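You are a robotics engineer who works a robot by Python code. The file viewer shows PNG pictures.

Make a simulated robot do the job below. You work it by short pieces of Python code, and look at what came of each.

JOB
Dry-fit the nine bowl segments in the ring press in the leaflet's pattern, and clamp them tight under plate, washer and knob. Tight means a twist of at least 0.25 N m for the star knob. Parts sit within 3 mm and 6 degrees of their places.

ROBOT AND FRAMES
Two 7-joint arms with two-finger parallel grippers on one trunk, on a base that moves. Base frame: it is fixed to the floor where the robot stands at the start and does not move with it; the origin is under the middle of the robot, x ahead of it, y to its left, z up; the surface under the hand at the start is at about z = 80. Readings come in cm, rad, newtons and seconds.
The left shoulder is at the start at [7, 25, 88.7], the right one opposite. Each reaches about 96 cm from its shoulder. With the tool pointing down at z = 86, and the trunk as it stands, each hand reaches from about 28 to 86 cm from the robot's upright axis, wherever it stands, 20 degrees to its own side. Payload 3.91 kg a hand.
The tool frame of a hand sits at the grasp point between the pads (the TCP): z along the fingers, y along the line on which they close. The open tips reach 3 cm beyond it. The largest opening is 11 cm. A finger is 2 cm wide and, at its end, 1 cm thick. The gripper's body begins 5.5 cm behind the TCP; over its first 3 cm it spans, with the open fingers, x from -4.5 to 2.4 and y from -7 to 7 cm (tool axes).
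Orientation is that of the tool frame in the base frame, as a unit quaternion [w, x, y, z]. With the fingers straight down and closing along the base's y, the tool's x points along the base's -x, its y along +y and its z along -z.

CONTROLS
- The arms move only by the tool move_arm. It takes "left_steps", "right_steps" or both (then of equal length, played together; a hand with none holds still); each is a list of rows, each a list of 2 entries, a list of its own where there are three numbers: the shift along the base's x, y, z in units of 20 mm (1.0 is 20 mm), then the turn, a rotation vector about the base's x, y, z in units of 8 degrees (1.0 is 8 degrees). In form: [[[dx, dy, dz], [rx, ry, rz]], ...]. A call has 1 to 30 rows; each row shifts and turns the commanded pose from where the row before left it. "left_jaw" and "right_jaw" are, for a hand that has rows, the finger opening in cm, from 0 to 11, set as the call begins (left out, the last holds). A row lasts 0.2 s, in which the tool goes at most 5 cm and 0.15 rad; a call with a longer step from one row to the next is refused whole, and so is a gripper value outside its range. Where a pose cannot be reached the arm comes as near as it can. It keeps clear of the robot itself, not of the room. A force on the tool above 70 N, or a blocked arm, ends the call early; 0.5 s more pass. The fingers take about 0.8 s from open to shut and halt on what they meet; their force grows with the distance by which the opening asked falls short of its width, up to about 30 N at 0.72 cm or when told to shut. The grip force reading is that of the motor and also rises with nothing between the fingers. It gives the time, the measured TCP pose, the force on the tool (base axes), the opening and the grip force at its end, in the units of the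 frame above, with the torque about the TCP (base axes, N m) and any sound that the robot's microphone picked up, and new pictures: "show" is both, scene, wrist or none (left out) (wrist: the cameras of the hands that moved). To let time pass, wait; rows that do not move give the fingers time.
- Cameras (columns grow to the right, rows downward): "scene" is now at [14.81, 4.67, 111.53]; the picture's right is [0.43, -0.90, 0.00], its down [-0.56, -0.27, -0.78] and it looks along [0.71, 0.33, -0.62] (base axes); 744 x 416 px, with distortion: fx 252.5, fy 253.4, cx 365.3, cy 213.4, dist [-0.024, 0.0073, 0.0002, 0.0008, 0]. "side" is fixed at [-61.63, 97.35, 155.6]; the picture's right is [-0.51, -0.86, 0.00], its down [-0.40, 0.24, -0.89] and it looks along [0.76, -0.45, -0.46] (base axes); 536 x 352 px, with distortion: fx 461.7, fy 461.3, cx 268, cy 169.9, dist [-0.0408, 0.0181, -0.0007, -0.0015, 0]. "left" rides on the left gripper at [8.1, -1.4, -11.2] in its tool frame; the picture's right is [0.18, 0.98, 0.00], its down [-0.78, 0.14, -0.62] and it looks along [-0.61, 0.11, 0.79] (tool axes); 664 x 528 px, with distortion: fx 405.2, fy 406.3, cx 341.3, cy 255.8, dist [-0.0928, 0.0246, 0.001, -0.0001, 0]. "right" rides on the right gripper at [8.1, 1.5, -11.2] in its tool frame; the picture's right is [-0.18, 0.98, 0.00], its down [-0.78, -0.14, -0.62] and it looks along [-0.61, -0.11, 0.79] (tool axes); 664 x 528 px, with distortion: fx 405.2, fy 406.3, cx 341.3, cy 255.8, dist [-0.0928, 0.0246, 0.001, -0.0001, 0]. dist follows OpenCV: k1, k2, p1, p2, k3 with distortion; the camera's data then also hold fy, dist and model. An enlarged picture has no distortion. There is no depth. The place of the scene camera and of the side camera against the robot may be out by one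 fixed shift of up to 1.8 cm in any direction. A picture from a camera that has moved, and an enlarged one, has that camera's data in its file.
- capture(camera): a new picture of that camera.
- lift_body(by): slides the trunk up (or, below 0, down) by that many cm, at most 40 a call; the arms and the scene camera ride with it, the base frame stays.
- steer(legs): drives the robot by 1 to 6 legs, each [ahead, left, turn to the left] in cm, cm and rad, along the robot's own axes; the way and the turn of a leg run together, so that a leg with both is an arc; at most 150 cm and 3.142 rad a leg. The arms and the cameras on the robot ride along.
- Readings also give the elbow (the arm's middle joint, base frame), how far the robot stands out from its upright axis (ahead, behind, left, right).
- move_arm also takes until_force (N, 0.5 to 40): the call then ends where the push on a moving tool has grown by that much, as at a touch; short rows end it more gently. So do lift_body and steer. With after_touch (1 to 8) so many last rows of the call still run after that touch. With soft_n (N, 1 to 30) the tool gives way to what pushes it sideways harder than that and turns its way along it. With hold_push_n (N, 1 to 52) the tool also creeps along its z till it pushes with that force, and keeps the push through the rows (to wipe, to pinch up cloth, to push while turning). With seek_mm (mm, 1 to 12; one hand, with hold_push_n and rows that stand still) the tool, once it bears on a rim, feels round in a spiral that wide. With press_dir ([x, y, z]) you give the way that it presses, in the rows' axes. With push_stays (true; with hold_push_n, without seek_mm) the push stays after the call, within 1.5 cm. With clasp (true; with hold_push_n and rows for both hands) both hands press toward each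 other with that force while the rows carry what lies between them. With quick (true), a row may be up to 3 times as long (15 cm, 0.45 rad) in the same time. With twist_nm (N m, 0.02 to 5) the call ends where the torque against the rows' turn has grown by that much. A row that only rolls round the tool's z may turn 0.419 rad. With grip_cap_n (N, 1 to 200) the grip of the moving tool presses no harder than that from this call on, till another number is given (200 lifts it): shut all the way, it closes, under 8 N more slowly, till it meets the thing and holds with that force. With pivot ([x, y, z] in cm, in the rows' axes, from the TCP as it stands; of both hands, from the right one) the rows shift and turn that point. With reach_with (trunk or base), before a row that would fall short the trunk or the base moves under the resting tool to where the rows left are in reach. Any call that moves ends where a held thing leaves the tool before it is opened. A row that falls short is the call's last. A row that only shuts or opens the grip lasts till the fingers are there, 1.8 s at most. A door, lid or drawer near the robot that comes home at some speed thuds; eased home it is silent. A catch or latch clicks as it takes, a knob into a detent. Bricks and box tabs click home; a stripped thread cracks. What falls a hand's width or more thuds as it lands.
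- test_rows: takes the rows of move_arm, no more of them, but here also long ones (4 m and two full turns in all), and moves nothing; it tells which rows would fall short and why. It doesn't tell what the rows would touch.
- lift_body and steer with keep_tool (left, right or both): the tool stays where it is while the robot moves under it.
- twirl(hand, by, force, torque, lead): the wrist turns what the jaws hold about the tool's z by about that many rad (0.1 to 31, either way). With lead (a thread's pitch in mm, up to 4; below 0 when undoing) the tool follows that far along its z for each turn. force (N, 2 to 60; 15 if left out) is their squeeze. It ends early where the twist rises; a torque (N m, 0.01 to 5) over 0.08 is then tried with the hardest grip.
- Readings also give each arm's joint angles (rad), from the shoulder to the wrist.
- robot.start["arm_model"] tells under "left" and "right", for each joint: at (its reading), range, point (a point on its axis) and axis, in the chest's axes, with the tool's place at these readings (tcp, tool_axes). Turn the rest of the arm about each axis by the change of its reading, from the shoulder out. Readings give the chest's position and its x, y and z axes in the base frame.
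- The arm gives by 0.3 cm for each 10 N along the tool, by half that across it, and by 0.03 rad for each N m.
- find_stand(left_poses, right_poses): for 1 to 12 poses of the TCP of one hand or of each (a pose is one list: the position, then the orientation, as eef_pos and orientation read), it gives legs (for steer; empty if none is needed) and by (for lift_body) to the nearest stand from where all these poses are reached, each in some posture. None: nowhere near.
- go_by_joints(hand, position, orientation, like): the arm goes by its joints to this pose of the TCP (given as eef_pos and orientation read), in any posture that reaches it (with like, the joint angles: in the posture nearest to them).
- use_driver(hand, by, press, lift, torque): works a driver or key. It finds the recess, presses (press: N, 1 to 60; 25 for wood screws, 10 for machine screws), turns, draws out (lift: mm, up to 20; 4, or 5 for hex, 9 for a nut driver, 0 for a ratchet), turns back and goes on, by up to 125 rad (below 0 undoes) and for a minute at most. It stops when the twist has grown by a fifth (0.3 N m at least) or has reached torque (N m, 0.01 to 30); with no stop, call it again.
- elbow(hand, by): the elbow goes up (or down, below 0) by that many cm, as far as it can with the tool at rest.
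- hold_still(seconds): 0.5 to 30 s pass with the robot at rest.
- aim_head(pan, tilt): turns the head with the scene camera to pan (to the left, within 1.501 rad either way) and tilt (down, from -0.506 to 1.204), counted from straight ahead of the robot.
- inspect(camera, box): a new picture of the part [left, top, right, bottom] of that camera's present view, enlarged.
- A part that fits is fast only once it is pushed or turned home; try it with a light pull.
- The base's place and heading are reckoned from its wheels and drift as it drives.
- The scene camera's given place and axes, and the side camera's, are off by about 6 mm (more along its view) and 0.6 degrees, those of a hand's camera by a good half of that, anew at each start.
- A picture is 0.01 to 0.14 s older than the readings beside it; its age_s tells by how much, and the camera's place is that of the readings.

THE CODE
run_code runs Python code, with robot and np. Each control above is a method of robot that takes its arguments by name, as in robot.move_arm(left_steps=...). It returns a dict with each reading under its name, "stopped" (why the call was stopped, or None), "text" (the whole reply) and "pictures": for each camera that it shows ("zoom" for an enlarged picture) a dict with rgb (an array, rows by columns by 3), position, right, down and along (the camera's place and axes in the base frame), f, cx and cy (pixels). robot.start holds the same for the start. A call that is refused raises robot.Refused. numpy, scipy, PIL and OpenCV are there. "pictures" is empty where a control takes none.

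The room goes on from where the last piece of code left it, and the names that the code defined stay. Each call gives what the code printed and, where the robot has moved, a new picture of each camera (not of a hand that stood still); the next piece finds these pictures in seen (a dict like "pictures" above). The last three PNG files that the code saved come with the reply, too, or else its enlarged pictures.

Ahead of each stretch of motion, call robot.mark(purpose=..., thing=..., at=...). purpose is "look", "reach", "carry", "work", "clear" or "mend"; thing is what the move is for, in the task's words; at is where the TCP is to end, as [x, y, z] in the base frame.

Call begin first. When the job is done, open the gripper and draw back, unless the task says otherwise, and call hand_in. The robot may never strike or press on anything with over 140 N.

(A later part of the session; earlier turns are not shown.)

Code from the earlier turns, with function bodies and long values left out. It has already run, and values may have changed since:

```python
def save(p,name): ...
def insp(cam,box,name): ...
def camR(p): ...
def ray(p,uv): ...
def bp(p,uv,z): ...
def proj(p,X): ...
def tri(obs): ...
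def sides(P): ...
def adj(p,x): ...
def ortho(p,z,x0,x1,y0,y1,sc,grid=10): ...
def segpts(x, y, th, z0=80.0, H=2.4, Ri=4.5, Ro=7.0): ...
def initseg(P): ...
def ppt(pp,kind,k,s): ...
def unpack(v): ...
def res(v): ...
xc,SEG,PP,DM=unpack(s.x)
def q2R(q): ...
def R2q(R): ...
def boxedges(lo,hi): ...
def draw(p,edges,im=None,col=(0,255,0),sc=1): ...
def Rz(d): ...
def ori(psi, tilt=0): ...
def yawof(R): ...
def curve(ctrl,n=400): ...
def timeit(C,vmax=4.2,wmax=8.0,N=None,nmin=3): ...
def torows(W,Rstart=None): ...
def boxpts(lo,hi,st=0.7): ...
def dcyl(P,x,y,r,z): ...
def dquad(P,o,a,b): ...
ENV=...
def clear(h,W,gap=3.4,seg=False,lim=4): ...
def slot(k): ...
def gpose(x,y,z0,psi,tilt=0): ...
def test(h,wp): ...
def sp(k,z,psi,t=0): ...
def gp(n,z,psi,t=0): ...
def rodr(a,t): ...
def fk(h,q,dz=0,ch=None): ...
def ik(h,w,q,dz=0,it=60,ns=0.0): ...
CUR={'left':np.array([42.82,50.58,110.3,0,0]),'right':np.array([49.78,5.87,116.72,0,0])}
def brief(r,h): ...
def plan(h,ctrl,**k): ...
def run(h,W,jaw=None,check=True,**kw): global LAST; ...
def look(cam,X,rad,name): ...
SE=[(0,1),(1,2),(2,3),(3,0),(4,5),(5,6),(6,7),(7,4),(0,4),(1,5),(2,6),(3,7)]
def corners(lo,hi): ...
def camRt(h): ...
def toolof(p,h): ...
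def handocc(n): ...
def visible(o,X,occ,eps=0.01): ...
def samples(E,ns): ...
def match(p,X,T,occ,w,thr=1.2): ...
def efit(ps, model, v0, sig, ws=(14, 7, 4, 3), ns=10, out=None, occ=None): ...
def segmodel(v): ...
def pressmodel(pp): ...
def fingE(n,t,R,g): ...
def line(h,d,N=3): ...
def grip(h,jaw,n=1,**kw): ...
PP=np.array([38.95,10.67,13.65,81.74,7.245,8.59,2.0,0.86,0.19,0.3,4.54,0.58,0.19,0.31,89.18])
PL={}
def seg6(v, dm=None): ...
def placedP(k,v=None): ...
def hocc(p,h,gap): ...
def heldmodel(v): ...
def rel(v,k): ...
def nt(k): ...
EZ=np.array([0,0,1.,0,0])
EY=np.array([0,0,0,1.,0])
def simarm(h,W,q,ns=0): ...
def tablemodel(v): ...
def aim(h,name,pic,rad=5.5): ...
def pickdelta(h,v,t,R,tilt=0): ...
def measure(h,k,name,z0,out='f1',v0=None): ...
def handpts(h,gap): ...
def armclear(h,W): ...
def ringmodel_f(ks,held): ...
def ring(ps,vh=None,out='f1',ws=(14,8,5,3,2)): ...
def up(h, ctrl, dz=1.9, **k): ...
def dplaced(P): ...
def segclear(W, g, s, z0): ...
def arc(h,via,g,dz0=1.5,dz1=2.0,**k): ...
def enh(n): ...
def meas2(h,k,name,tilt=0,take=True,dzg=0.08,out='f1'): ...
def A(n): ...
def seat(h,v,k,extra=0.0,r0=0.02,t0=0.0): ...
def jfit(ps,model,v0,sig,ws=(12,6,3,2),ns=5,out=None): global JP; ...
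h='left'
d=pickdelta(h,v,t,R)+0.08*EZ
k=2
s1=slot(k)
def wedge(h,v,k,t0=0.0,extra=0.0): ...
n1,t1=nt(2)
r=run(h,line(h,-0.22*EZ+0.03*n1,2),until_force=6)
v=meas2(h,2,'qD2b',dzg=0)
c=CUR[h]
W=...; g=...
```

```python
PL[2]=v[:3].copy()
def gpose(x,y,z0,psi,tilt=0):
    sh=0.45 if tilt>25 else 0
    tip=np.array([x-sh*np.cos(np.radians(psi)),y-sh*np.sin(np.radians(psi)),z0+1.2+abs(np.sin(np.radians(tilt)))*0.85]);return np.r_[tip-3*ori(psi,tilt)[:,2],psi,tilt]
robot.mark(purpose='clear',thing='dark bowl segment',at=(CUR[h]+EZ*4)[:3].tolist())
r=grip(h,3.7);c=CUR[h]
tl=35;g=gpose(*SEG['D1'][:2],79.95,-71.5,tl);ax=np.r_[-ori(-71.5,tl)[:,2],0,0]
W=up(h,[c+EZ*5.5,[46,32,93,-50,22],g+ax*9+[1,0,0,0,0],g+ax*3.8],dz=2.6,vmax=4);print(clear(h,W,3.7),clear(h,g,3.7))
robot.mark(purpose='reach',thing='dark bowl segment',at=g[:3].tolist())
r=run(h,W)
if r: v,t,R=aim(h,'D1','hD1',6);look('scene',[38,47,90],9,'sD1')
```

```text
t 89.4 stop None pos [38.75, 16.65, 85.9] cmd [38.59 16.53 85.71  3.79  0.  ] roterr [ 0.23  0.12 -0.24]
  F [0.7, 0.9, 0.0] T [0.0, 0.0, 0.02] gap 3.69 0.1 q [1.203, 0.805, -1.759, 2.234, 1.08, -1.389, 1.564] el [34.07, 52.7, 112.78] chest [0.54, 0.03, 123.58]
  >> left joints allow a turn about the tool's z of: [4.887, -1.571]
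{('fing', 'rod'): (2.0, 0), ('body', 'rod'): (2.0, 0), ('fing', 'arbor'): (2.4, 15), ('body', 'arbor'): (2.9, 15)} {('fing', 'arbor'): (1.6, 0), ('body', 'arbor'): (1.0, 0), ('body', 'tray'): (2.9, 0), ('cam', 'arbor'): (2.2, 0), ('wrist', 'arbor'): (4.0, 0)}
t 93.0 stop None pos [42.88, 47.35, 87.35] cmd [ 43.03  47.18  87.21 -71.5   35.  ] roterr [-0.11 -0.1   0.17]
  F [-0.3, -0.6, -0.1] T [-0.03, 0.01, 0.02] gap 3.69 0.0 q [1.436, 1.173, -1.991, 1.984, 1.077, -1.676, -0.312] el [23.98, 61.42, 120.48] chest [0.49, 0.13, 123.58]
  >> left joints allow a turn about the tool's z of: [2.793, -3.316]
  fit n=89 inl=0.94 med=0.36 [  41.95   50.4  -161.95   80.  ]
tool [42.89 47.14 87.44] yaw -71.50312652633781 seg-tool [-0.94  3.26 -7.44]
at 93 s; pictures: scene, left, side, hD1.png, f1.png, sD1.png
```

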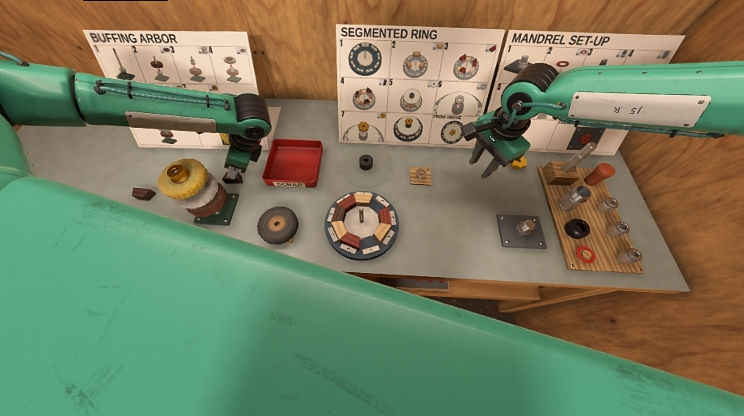

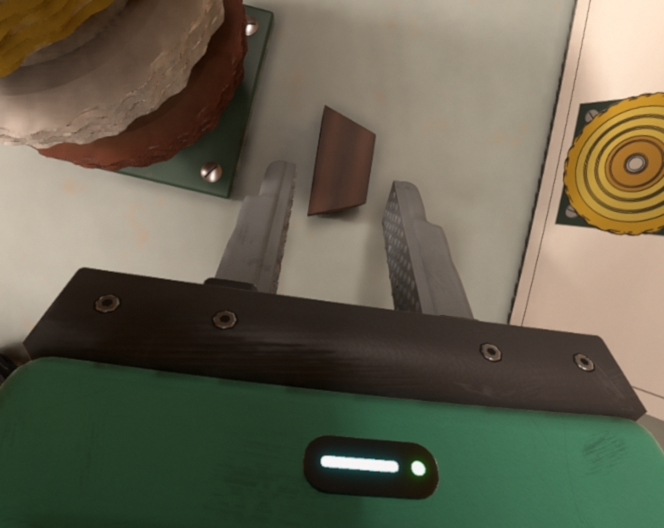

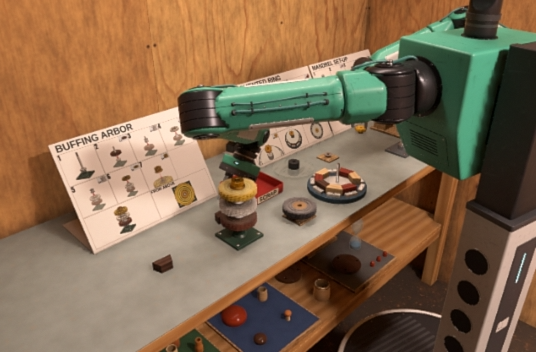

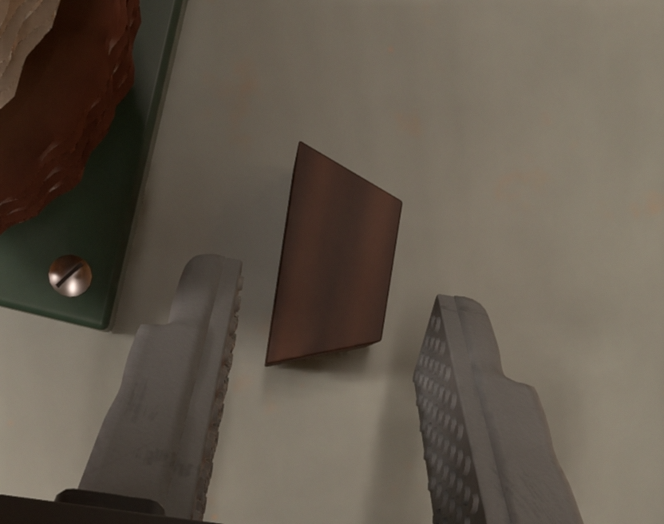

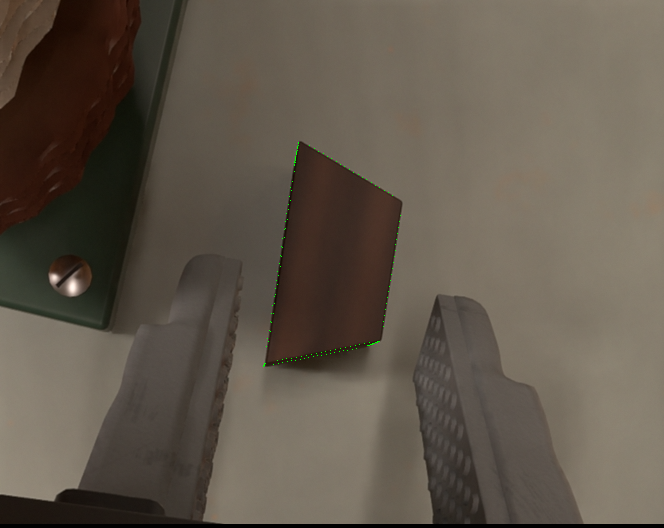

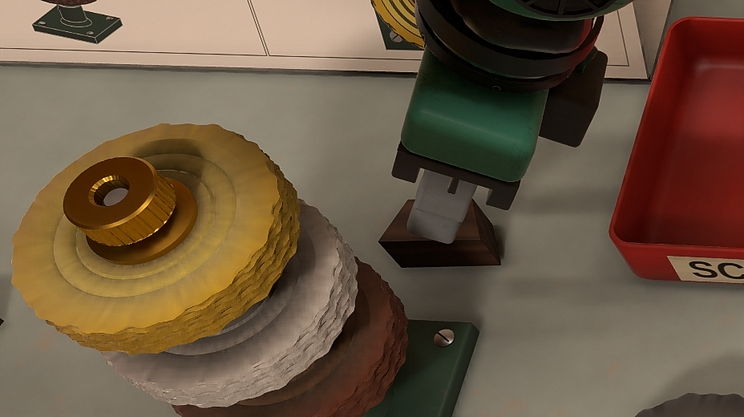

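```python
CUR[h][:3]=[42.93,47.22,87.35]
d=pickdelta(h,v,t,R,tl)-0.03*EZ;print(d)
r=run(h,line(h,d,4),until_force=8);r=grip(h,0)
c=CUR[h];k=5;n1,t1=nt(k);s1=slot(k);s1[:2]+=(0.7*n1)[:2];g=gpose(*s1[:2],84.8,s1[2]-270,tl)
C=curve([c+ax*3,c+ax*8,[43,33,92,-66,tl],[32,17,92,-60,tl],[32.5,8,92,-57,tl],g+EZ*2.6,g+EZ*.8])
W=timeit(np.vstack([np.linspace(c,c+ax*3,20)[:-1],C,np.linspace(g+EZ*.8,g,10)[1:]]),vmax=3.8);cl=clear(h,W,2.5,False);print(W,cl,segclear(W,g,s1,84.72))
P=seg6([*s1,84.72,0,0]);X=np.vstack([np.linspace(P[i],P[j],12) for i,j in SE]);X=(X-g[:3])@ori(*g[3:])
sc_={en:min(f(X@ori(*w[3:]).T+w[:3]).min() for a_,b_ in zip(W[:-1],W[1:]) for w in np.linspace(a_,b_,4)) for en,f in ENV.items()};print({k_:round(float(x),1) for k_,x in sc_.items()});armclear(h,W)
```

```text
[-0.54  2.05 -3.33 -0.45  0.  ]
t 95.1 stop None pos [42.4, 49.39, 84.06] cmd [ 42.39  49.27  84.02 -71.95  35.  ] roterr [-0.31 -0.14  0.1 ]
  F [-0.3, 0.7, 0.2] T [0.01, 0.01, 0.0] gap 3.69 0.1 q [1.379, 1.182, -2.011, 1.929, 1.025, -1.595, -0.34] el [23.42, 61.2, 119.56] chest [0.48, 0.15, 123.58]
  >> left joints allow a turn about the tool's z of: [2.793, -3.491]
t 95.7 stop None pos [42.41, 49.42, 84.06] cmd [ 42.39  49.27  84.02 -71.95  35.  ] roterr [0.08 0.16 0.17]
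  F [-0.8, -0.4, 2.3] T [-0.04, 0.02, 0.01] gap 2.49 30.7 q [1.379, 1.178, -2.012, 1.925, 1.023, -1.602, -0.339] el [23.37, 61.27, 119.36] chest [0.47, 0.14, 123.58]
  >> left joints allow a turn about the tool's z of: [2.793, -3.491]
[[ 42.39  49.27  84.02 -71.95  35.  ]
 [ 42.61  48.62  85.01 -71.95  35.  ]
 [ 43.09  47.11  87.21 -71.92  35.  ]
 [ 43.5   44.28  89.64 -71.26  35.  ]
 [ 43.52  40.78  90.98 -69.85  35.  ]
 [ 43.17  37.07  91.49 -68.05  35.  ]
 [ 42.12  33.46  91.77 -66.41  35.  ]
 [ 40.57  30.04  91.92 -64.97  35.  ]
 [ 38.68  26.78  91.99 -63.68  35.  ]
 [ 36.59  23.64  92.   -62.49  35.  ]
 [ 34.66  20.41  92.   -61.3   35.  ]
 [ 33.09  16.99  92.   -60.06  35.  ]
 [ 32.25  13.33  92.   -58.78  35.  ]
 [ 32.53   9.57  91.97 -57.53  35.  ]
 [ 33.67   6.56  91.58 -56.54  35.  ]
 [ 34.16   5.96  89.76 -56.35  35.  ]
 [ 34.16   5.96  88.94 -56.35  35.  ]] {('fing', 'arbor'): (2.2, 0), ('body', 'arbor'): (1.0, 0), ('body', 'tray'): (2.8, 0), ('cam', 'arbor'): (2.2, 0), ('wrist', 'arbor'): (4.0, 0), ('fing', 'rod'): (3.3, 16)} [17.13 16.95 16.22 14.87 13.11 10.74  7.47  4.61  3.7   3.71  3.71  3.71  3.67  3.29  1.47  0.65]
{'arbor': 3.1, 'wheel': 3.5, 'rod': 4.5, 'leafB': 9.4, 'leafR': 23.4, 'leafM': 45.2, 'tray': 2.6, 'wall': 33.1, 'mandrel': 34.8, 'hub': 19.6}
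  arm end [ 1.25  0.26 -1.77  1.92  1.59 -1.87  0.78] [ 44.  33. 111.] min arbor 10.8 jmargin [1.51 0.66 0.56 0.33 1.22 0.11 2.19]
at 96 s; pictures: scene, left, side
```

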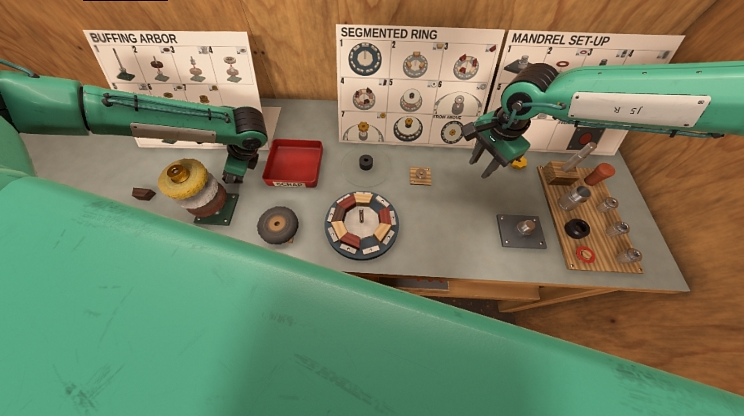

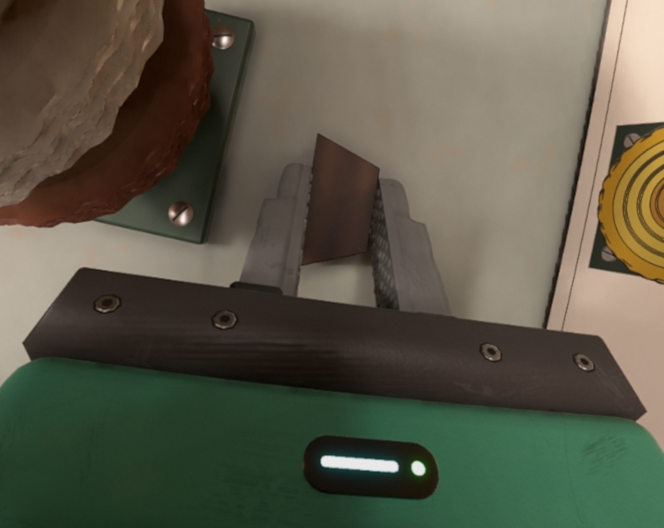

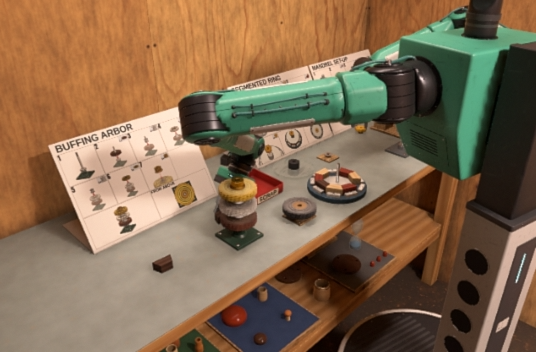

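```python
robot.mark(purpose='carry',thing='dark bowl segment',at=(g-3.06*EZ-0.7*n1)[:3].tolist())
r=run(h,W)
if r: v=meas2(h,k,'pD1',tilt=tl,dzg=0)
```

```text
t 99.9 stop None pos [34.23, 5.92, 88.72] cmd [ 34.16   5.96  88.94 -56.35  35.  ] roterr [ 0.03 -0.12 -0.15]
  F [-0.4, -0.6, 0.0] T [-0.03, -0.02, -0.03] gap 2.49 29.7 q [1.391, 0.216, -1.925, 1.929, 1.682, -1.71, 0.773] el [45.82, 31.77, 115.98] chest [0.43, -0.16, 123.72]
  >> left joints allow a turn about the tool's z of: [3.665, -2.269]
  press n=275 inl=0.94 med=0.29 | model n=375 inl=0.88 med=0.21
  cam pD1 [-0.05 -0.12 -0.09] [0.35 0.03 0.16] [34.25  5.99 88.64]
guess [ 33.55   7.05 213.75  84.5    0.     0.  ] [0.6  0.02 0.1 ]
  press n=283 inl=0.95 med=0.25 | model n=756 inl=0.90 med=0.23
  cam pD1 [-0.02  0.04  0.03] [-0.11 -0.04 -0.01] [34.24  6.   88.67]
  k 0 [0.03 0.02 0.76]
  k 1 [ 0.02  0.02 -0.71]
  k 2 [0.05 0.08 0.66]
  k 3 [ 0.03 -0.01 -0.05]
  k 4 [ 0.07 -0.09 -0.47]
  k 6 [-0.04 -0.01 -0.65]
  k 7 [0.03 0.   0.14]
held [ 33.54   7.04 213.72  84.6    0.04  -0.16] rel [0.61 0.03 0.07]
at 100 s; pictures: scene, left, side, pD1.png, pD1s.png, f1.png
```

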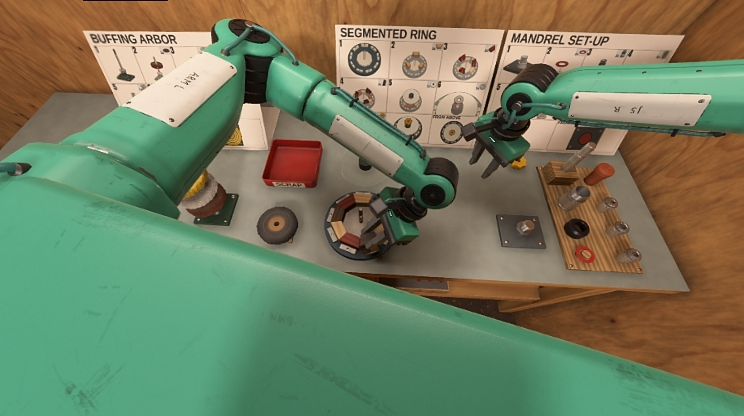

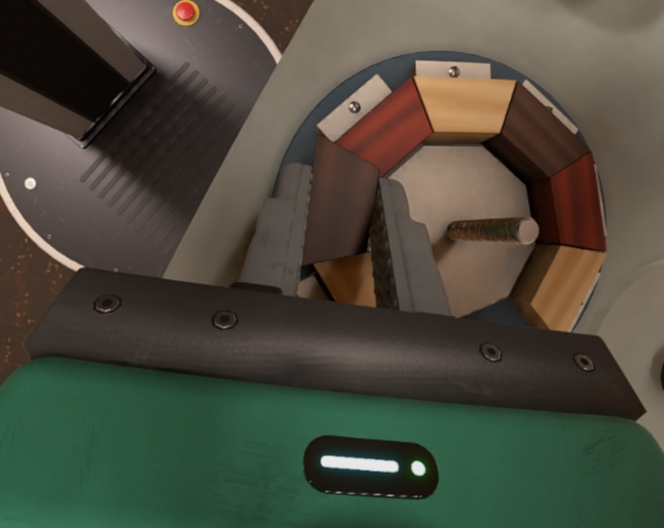

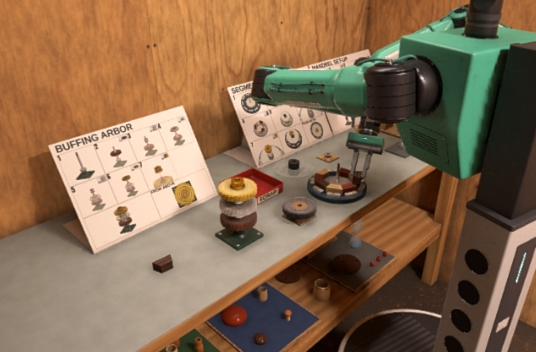

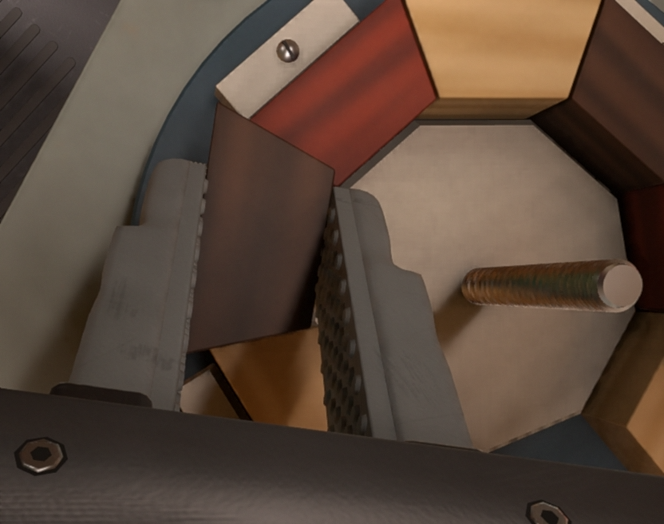

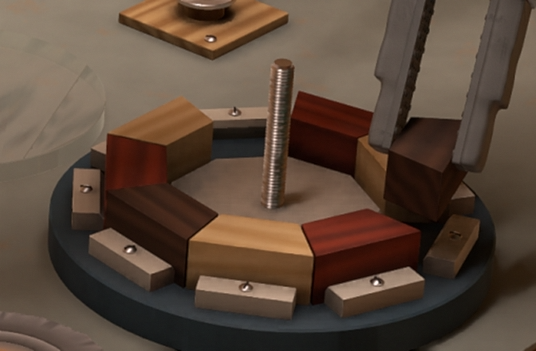

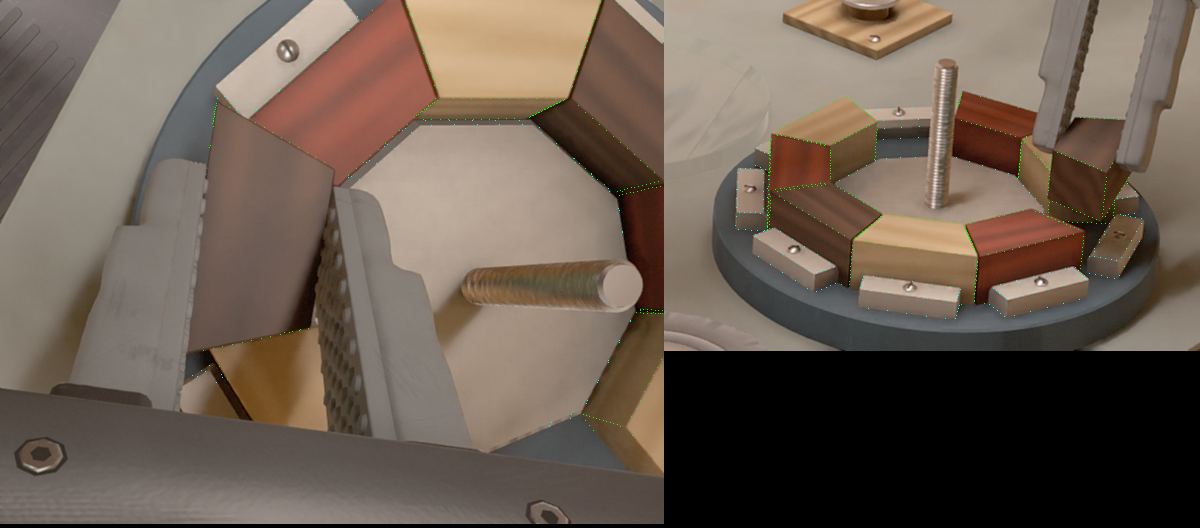

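```python
r=wedge(h,v,5,t0=-0.03,extra=0.08)
v=meas2(h,5,'qD1',tilt=tl,dzg=-0.1)
```

```text
t 101.9 stop None pos [34.81, 6.4, 85.99] cmd [ 34.62   6.33  86.01 -56.4   35.  ] roterr [ 0.03 -0.12 -0.1 ]
  F [0.5, 0.7, -0.4] T [-0.04, -0.04, 0.0] gap 2.49 30.1 q [1.354, 0.216, -1.957, 1.885, 1.634, -1.688, 0.738] el [45.21, 31.84, 114.3] chest [0.43, -0.15, 123.72]
  >> left joints allow a turn about the tool's z of: [3.665, -2.269]
  press n=256 inl=0.96 med=0.24 | model n=387 inl=0.88 med=0.25
  cam qD1 [-0.07  0.12 -0.05] [ 0.19 -0.13  0.05] [34.72  6.42 85.9 ]
guess [ 34.02   7.48 213.62  81.86   0.     0.  ] [-0.03 -0.08 -0.03]
  press n=266 inl=0.97 med=0.27 | model n=682 inl=0.92 med=0.26
  cam qD1 [-0.06 -0.08 -0.07] [ 0.29 -0.19 -0.09] [34.7   6.41 85.84]
  k 0 [0.03 0.04 0.12]
  k 1 [ 0.03  0.06 -1.05]
  k 2 [0.05 0.08 0.62]
  k 3 [ 0.02  0.   -0.2 ]
  k 4 [ 0.   -0.07 -0.05]
  k 6 [-0.08  0.01 -0.58]
  k 7 [0.04 0.02 0.05]
held [ 34.08   7.49 213.9   81.92   0.02   0.04] rel [-0.08 -0.05  0.25]
at 102 s; pictures: scene, left, side, qD1.png, qD1s.png, f1.png
```

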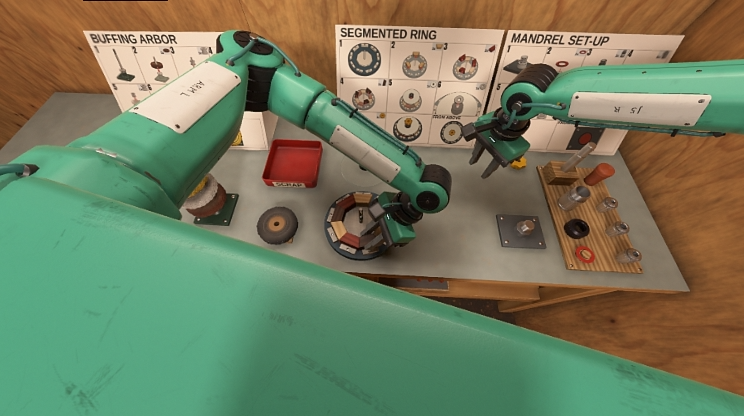

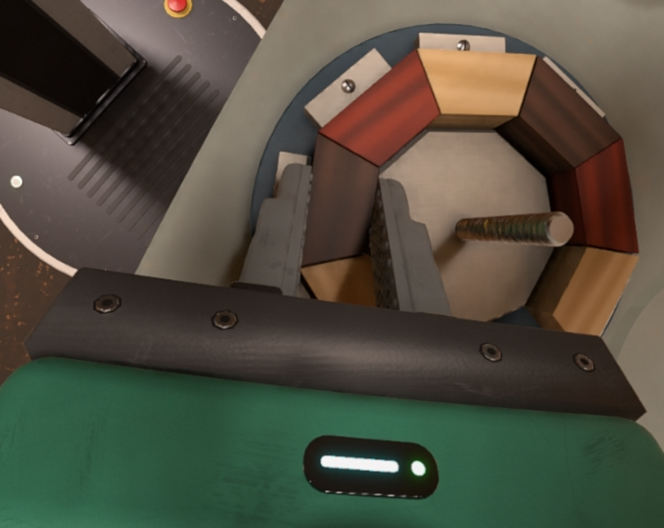

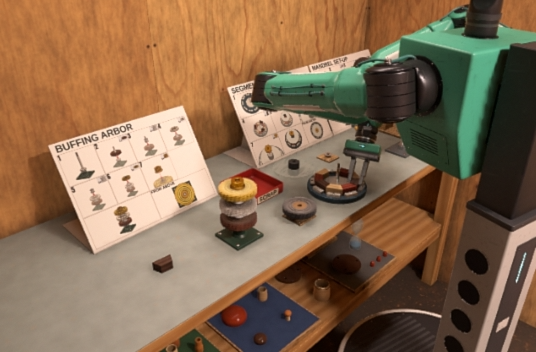

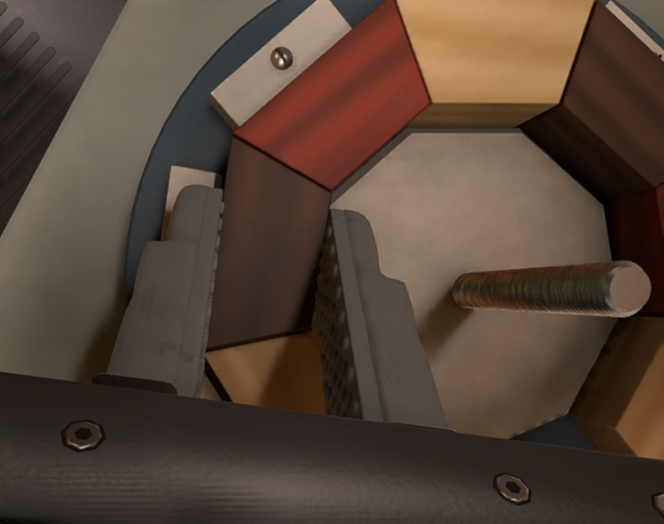

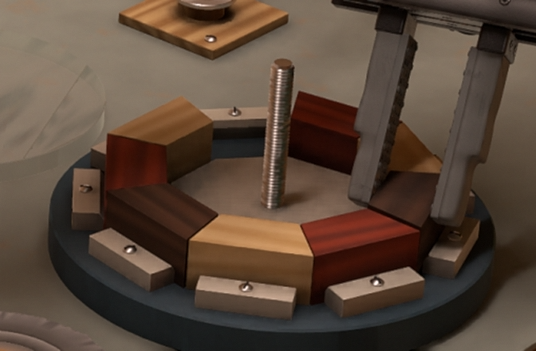

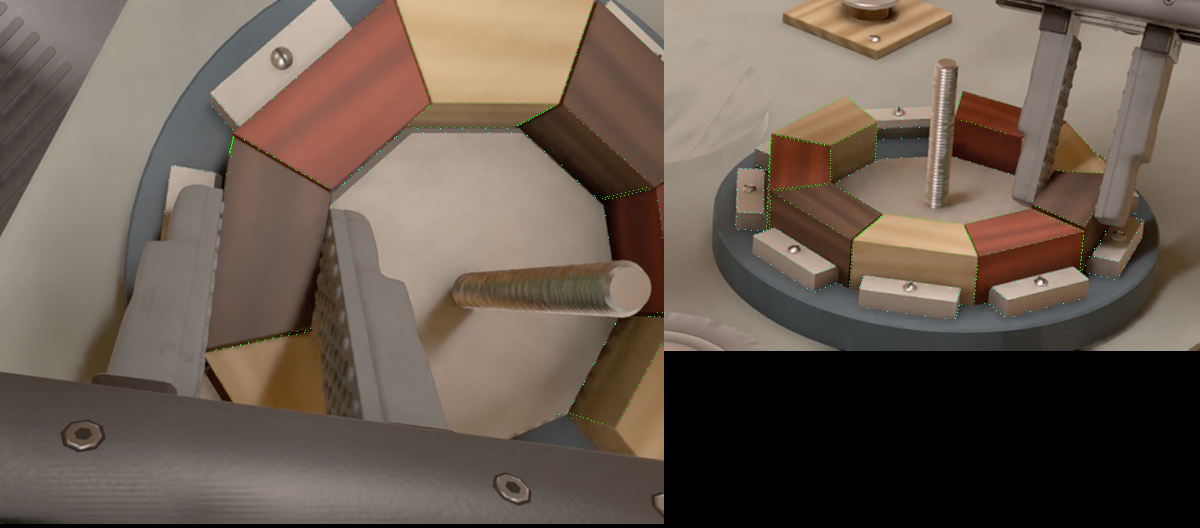

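```python
r=run(h,line(h,-0.2*EZ+0.04*n1,2),until_force=6)
PL[5]=v[:3].copy()
robot.mark(purpose='clear',thing='dark bowl segment',at=(CUR[h]+EZ*4)[:3].tolist())
r=grip(h,3.7);c=CUR[h]
g=np.array(gp('D3',87.5,-79))
W=arc(h,[c+EZ*10,[43,26,98,-64,15],[47,52,100,-72,2],[32,71,97,-79,0]],g,dz0=3,dz1=2.5,vmax=4.3);cl=clear(h,W,3.7);print(W,cl)
if armclear(h,W)>11 and min(x[0] for x in cl.values())>1.3:
    robot.mark(purpose='reach',thing='dark bowl segment',at=gp('D3',84.2,0)[:3])
    r=run(h,W)
    if r: v,t,R=aim(h,'D3','hD3');look('side',[*PP[:2],83.5],7.5,'ring8')
```

```text
t 102.4 stop None pos [34.81, 6.39, 85.84] cmd [ 34.59   6.31  85.81 -56.4   35.  ] roterr [ 0.03 -0.12 -0.1 ]
  F [1.4, 0.4, 3.7] T [0.0, 0.06, 0.0] gap 2.49 30.4 q [1.353, 0.216, -1.958, 1.883, 1.632, -1.688, 0.738] el [45.34, 31.76, 114.37] chest [0.42, -0.15, 123.72]
  >> left joints allow a turn about the tool's z of: [3.665, -2.269]
t 103.0 stop None pos [34.72, 6.34, 85.78] cmd [ 34.59   6.31  85.81 -56.4   35.  ] roterr [ 0.14  0.07 -0.07]
  F [0.0, 0.1, -0.1] T [-0.05, 0.02, 0.02] gap 3.7 0.0 q [1.349, 0.216, -1.96, 1.881, 1.63, -1.688, 0.737] el [44.97, 31.7, 114.3] chest [0.42, -0.15, 123.71]
  >> left joints allow a turn about the tool's z of: [3.665, -2.269]
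[[ 34.59   6.31  85.81 -56.4   35.  ]
 [ 34.59   6.31  87.14 -56.4   35.  ]
 [ 34.63   6.41  90.13 -56.44  34.9 ]
 [ 35.37   8.15  93.75 -57.11  33.13]
 [ 36.78  11.43  95.83 -58.38  29.8 ]
 [ 38.37  15.15  96.77 -59.81  26.02]
 [ 39.93  18.99  97.21 -61.27  22.26]
 [ 41.3   22.9   97.61 -62.69  18.86]
 [ 42.47  26.87  97.98 -64.08  15.81]
 [ 43.47  30.9   98.34 -65.43  13.08]
 [ 44.31  34.96  98.68 -66.74  10.65]
 [ 45.01  39.05  99.   -68.02   8.47]
 [ 45.4   43.19  99.26 -69.3    6.51]
 [ 45.27  47.34  99.39 -70.63   4.75]
 [ 44.55  51.44  99.37 -71.98   3.27]
 [ 43.2   55.37  99.18 -73.31   2.13]
 [ 41.25  59.03  98.84 -74.6    1.34]
 [ 38.82  62.36  98.35 -75.82   0.91]
 [ 36.25  65.52  97.49 -76.95   0.58]
 [ 33.71  68.45  96.   -77.96   0.3 ]
 [ 31.36  70.89  93.61 -78.7    0.08]
 [ 29.7   72.23  90.63 -78.99   0.  ]
 [ 29.46  72.37  88.4  -79.     0.  ]
 [ 29.46  72.37  87.5  -79.     0.  ]] {('fing', 'rod'): (1.9, 3), ('body', 'rod'): (3.1, 0)}
  arm end [ 1.62  1.87 -2.06  1.65  1.52 -1.13 -1.58] [ -3.  64. 122.] min rod 17.2 jmargin [1.29 0.62 0.51 0.31 1.13 0.26 1.42]
t 108.6 stop None pos [29.62, 72.49, 87.44] cmd [ 29.46  72.37  87.5  -79.     0.  ] roterr [ 0.02 -0.16 -0.29]
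  F [-0.1, -0.1, 0.4] T [-0.01, -0.01, -0.01] gap 3.7 0.1 q [1.6, 1.873, -2.039, 1.656, 1.522, -1.129, -1.585] el [-3.11, 63.73, 122.47] chest [0.34, 0.13, 123.52]
  >> left joints allow a turn about the tool's z of: [1.396, -4.538]
  fit n=90 inl=1.00 med=0.30 [29.45 72.26 10.78 79.91]
tool [29.61 72.52 87.43] yaw -79.18342217548643 seg-tool [-0.16 -0.25 -7.52]
at 109 s; pictures: scene, left, side, hD3.png, f1.png, ring8.png
```

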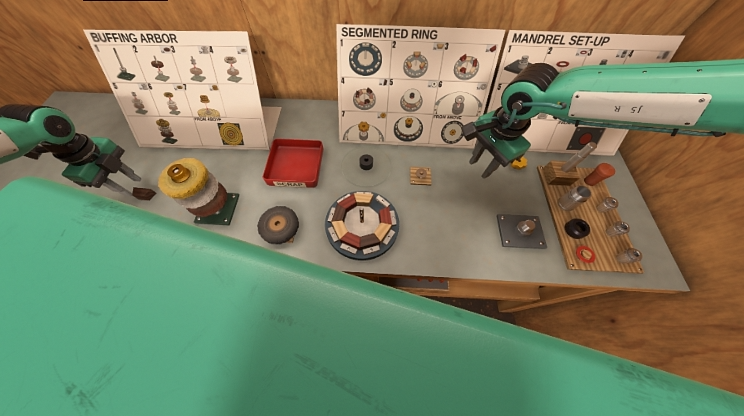

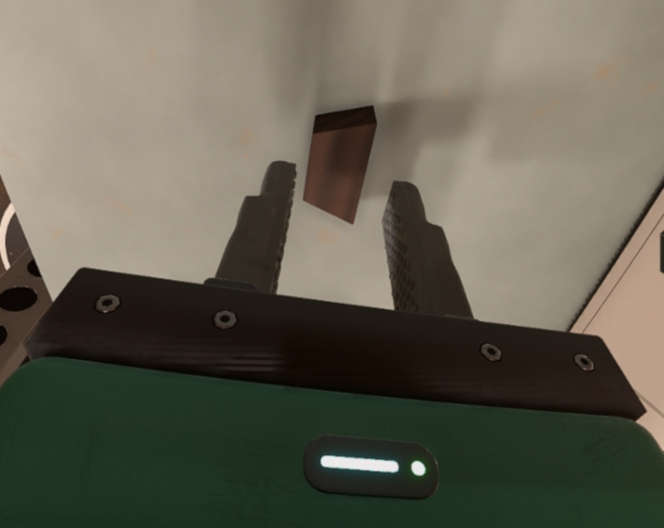

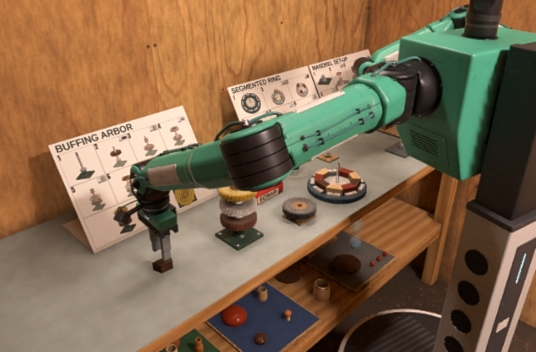

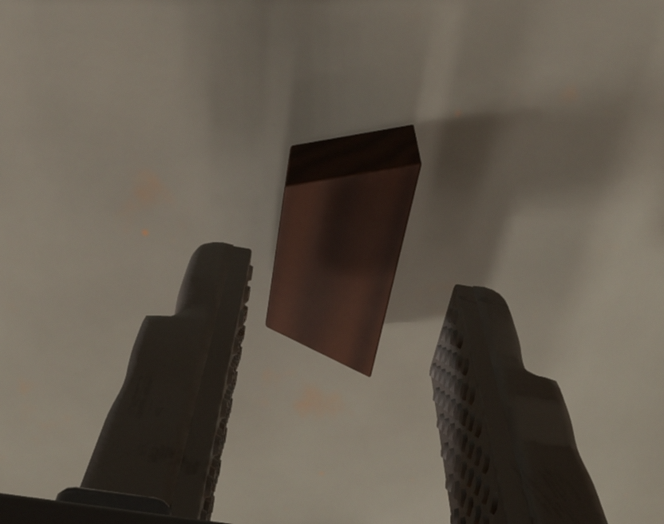

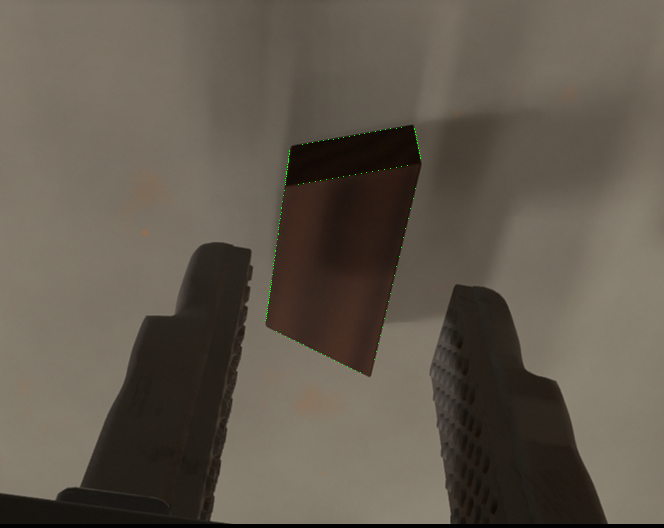

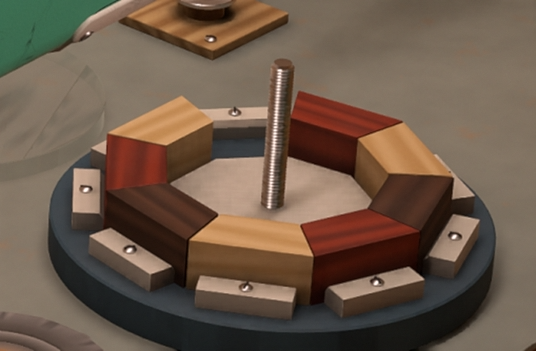

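```python
CUR[h][:3]=[29.56,72.47,87.44]
d=pickdelta(h,v,t,R)+0.08*EZ;print(d)
r=run(h,line(h,d,4));r=grip(h,0)
c=CUR[h];k=8;n1,t1=nt(k);s1=slot(k);s1[:2]+=(0.7*n1)[:2];g=gpose(*s1[:2],84.8,s1[2]-450)
W=arc(h,[[31,72,97,-80,0],[48,56,100,-90,0],[48,24,96,-108,0],g+EZ*4],g,dz0=2,dz1=.8,vmax=4.0);cl=clear(h,W,2.5,True);print(len(W),cl,segclear(W,g,s1,84.72))
robot.mark(purpose='carry',thing='dark bowl segment',at=sp(8,86,0)[:3])
if r[h+'_finger_gap']>2.3 and segclear(W,g,s1,84.72).min()>0.3 and armclear(h,W)>11 and min(x[0] for x in cl.values())>2:
    r=run(h,W)
    if r: v=meas2(h,k,'pD3',dzg=0.03)
```

```text
[-0.16 -0.25 -3.24 -0.04  0.  ]
t 109.9 stop None pos [29.55, 72.13, 84.34] cmd [ 29.4   72.22  84.2  -79.04   0.  ] roterr [-0.16 -0.02 -0.25]
  F [-0.7, -0.1, 0.2] T [-0.01, -0.01, 0.0] gap 3.7 0.0 q [1.658, 1.836, -2.182, 1.623, 1.517, -1.042, -1.574] el [-1.7, 63.99, 122.28] chest [0.27, 0.22, 124.08]
  >> left joints allow a turn about the tool's z of: [1.396, -4.538]
t 110.4 stop None pos [29.53, 72.1, 84.33] cmd [ 29.4   72.22  84.2  -79.04   0.  ] roterr [-0.16 -0.02 -0.25]
  F [-1.2, 0.2, 0.3] T [-0.04, -0.02, 0.0] gap 2.5 29.8 q [1.655, 1.836, -2.178, 1.623, 1.517, -1.044, -1.576] el [-1.62, 64.05, 122.04] chest [0.29, 0.21, 124.04]
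  >> left joints allow a turn about the tool's z of: [1.396, -4.538]
25 {('fing', 'rod'): (3.3, 23), ('seg', 'rod'): (4.0, 21)} [33.81 33.85 33.99 34.09 33.91 30.46 26.68 23.34 21.84 21.65 21.   19.98 17.9  14.76 11.66  8.6   7.84  7.27  6.67  6.    5.01  3.35  1.48  0.65]
  arm end [ 1.47  0.51 -1.9   2.02  1.32 -1.27 -0.47] [ 43.  43. 119.] min arbor 19.3 jmargin [1.24 0.68 0.42 0.4  1.33 0.57 1.43]
t 116.3 stop None pos [45.11, 7.57, 89.01] cmd [  44.86    7.74   89.   -116.35    0.  ] roterr [-0.35 -0.08  0.11]
  F [0.2, 0.1, -0.6] T [0.02, -0.02, 0.03] gap 2.5 29.8 q [1.454, 0.517, -1.88, 2.03, 1.302, -1.288, -0.461] el [42.65, 43.02, 118.74] chest [0.47, 0.03, 123.65]
  >> left joints allow a turn about the tool's z of: [2.618, -3.84]
  press n=289 inl=0.92 med=0.34 | model n=500 inl=0.85 med=0.31
  cam pD3 [-0.11 -0.08 -0.05] [ 0.23 -0.09  0.1 ] [44.84  7.56 88.91]
guess [ 44.84   7.56 333.85  84.68   0.     0.  ] [ 0.76 -0.17  0.2 ]
  press n=296 inl=0.95 med=0.28 | model n=913 inl=0.92 med=0.27
  cam pD3 [-0.02  0.02  0.08] [ 0.01 -0.08  0.14] [44.86  7.58 88.99]
  k 0 [ 0.01  0.04 -0.22]
  k 1 [ 0.02 -0.03 -0.37]
  k 2 [0.05 0.07 0.77]
  k 3 [-0.    0.   -0.43]
  k 4 [ 0.01 -0.05 -0.65]
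  k 5 [-0.03  0.03 -0.41]
  k 6 [-0.04  0.   -0.42]
  k 7 [-0.02 -0.03 -0.13]
held [ 44.91   7.74 333.69  84.69   0.19  -0.16] rel [0.74 0.02 0.04]
at 116 s; pictures: scene, left, side, pD3.png, pD3s.png, f1.png
```

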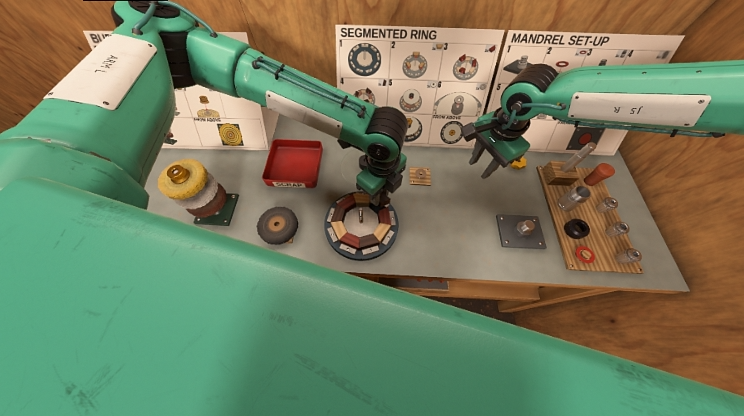

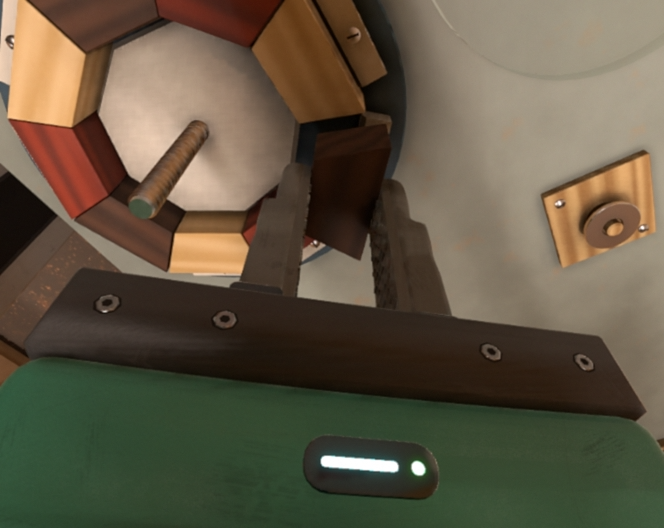

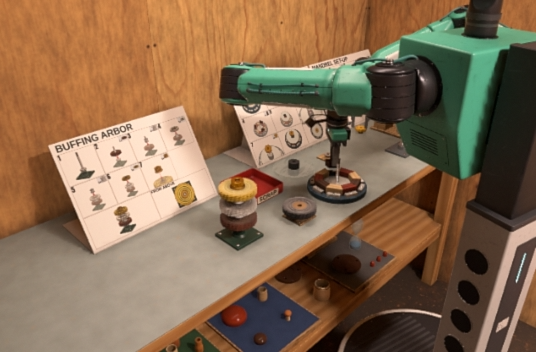

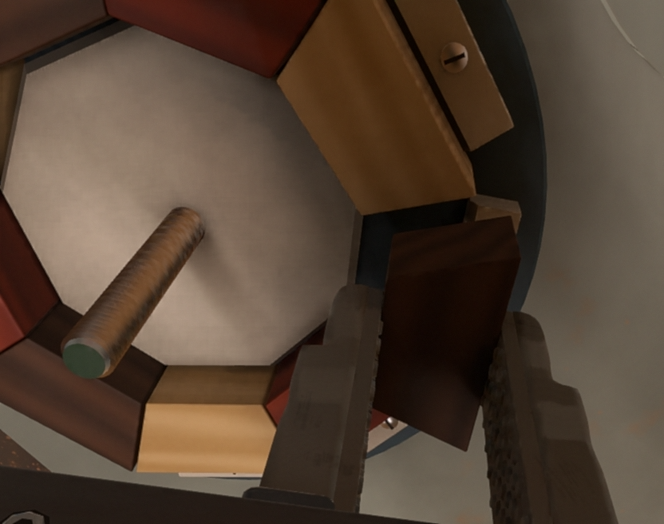

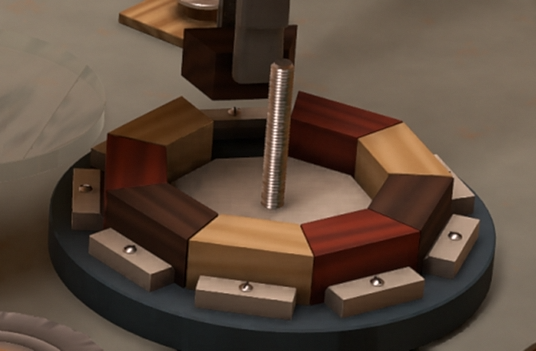

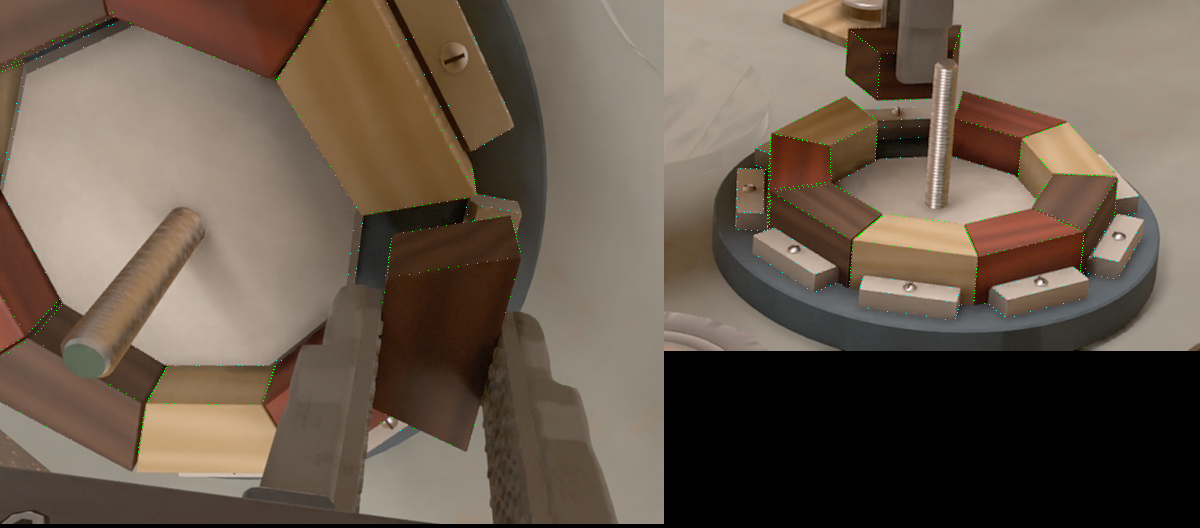

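```python
look(h,[58.8,-1,81.6],2.6,'w2')
r=wedge(h,v,8,t0=0.0,extra=0.18)
v=meas2(h,8,'qD3',dzg=0.08)
```

```text
t 118.2 stop None pos [44.29, 8.04, 86.06] cmd [  44.21    8.05   85.87 -116.38    0.  ] roterr [-0.35 -0.08  0.13]
  F [1.1, -0.2, 2.3] T [-0.03, 0.02, 0.03] gap 2.5 29.7 q [1.403, 0.518, -1.909, 2.016, 1.239, -1.258, -0.454] el [42.02, 43.26, 116.9] chest [0.45, 0.04, 123.66]
  >> left joints allow a turn about the tool's z of: [2.618, -3.84]
  press n=259 inl=0.93 med=0.28 | model n=433 inl=0.87 med=0.26
  cam qD3 [ 0.06 -0.23  0.11] [ 0.67  0.47 -0.05] [44.25  7.93 85.94]
guess [ 44.25   7.93 333.69  81.66   0.     0.  ] [ 0.06 -0.1   0.04]
  press n=265 inl=0.95 med=0.24 | model n=778 inl=0.93 med=0.20
  cam qD3 [-0.15  0.15  0.04] [-0.43 -0.44  0.25] [44.22  7.99 86.02]
  k 0 [ 0.03  0.11 -0.17]
  k 1 [0.02 0.03 0.01]
  k 2 [0.03 0.06 0.5 ]
  k 3 [-0.   -0.   -0.29]
  k 4 [ 0.01 -0.06 -0.57]
  k 5 [-0.03 -0.03 -0.47]
  k 6 [-0.04  0.   -0.12]
  k 7 [0.02 0.   0.11]
held [ 44.23   8.25 333.44  81.78  -0.04   0.01] rel [-0.09  0.17 -0.21]
at 118 s; pictures: scene, left, side, qD3.png, qD3s.png, f1.png
```

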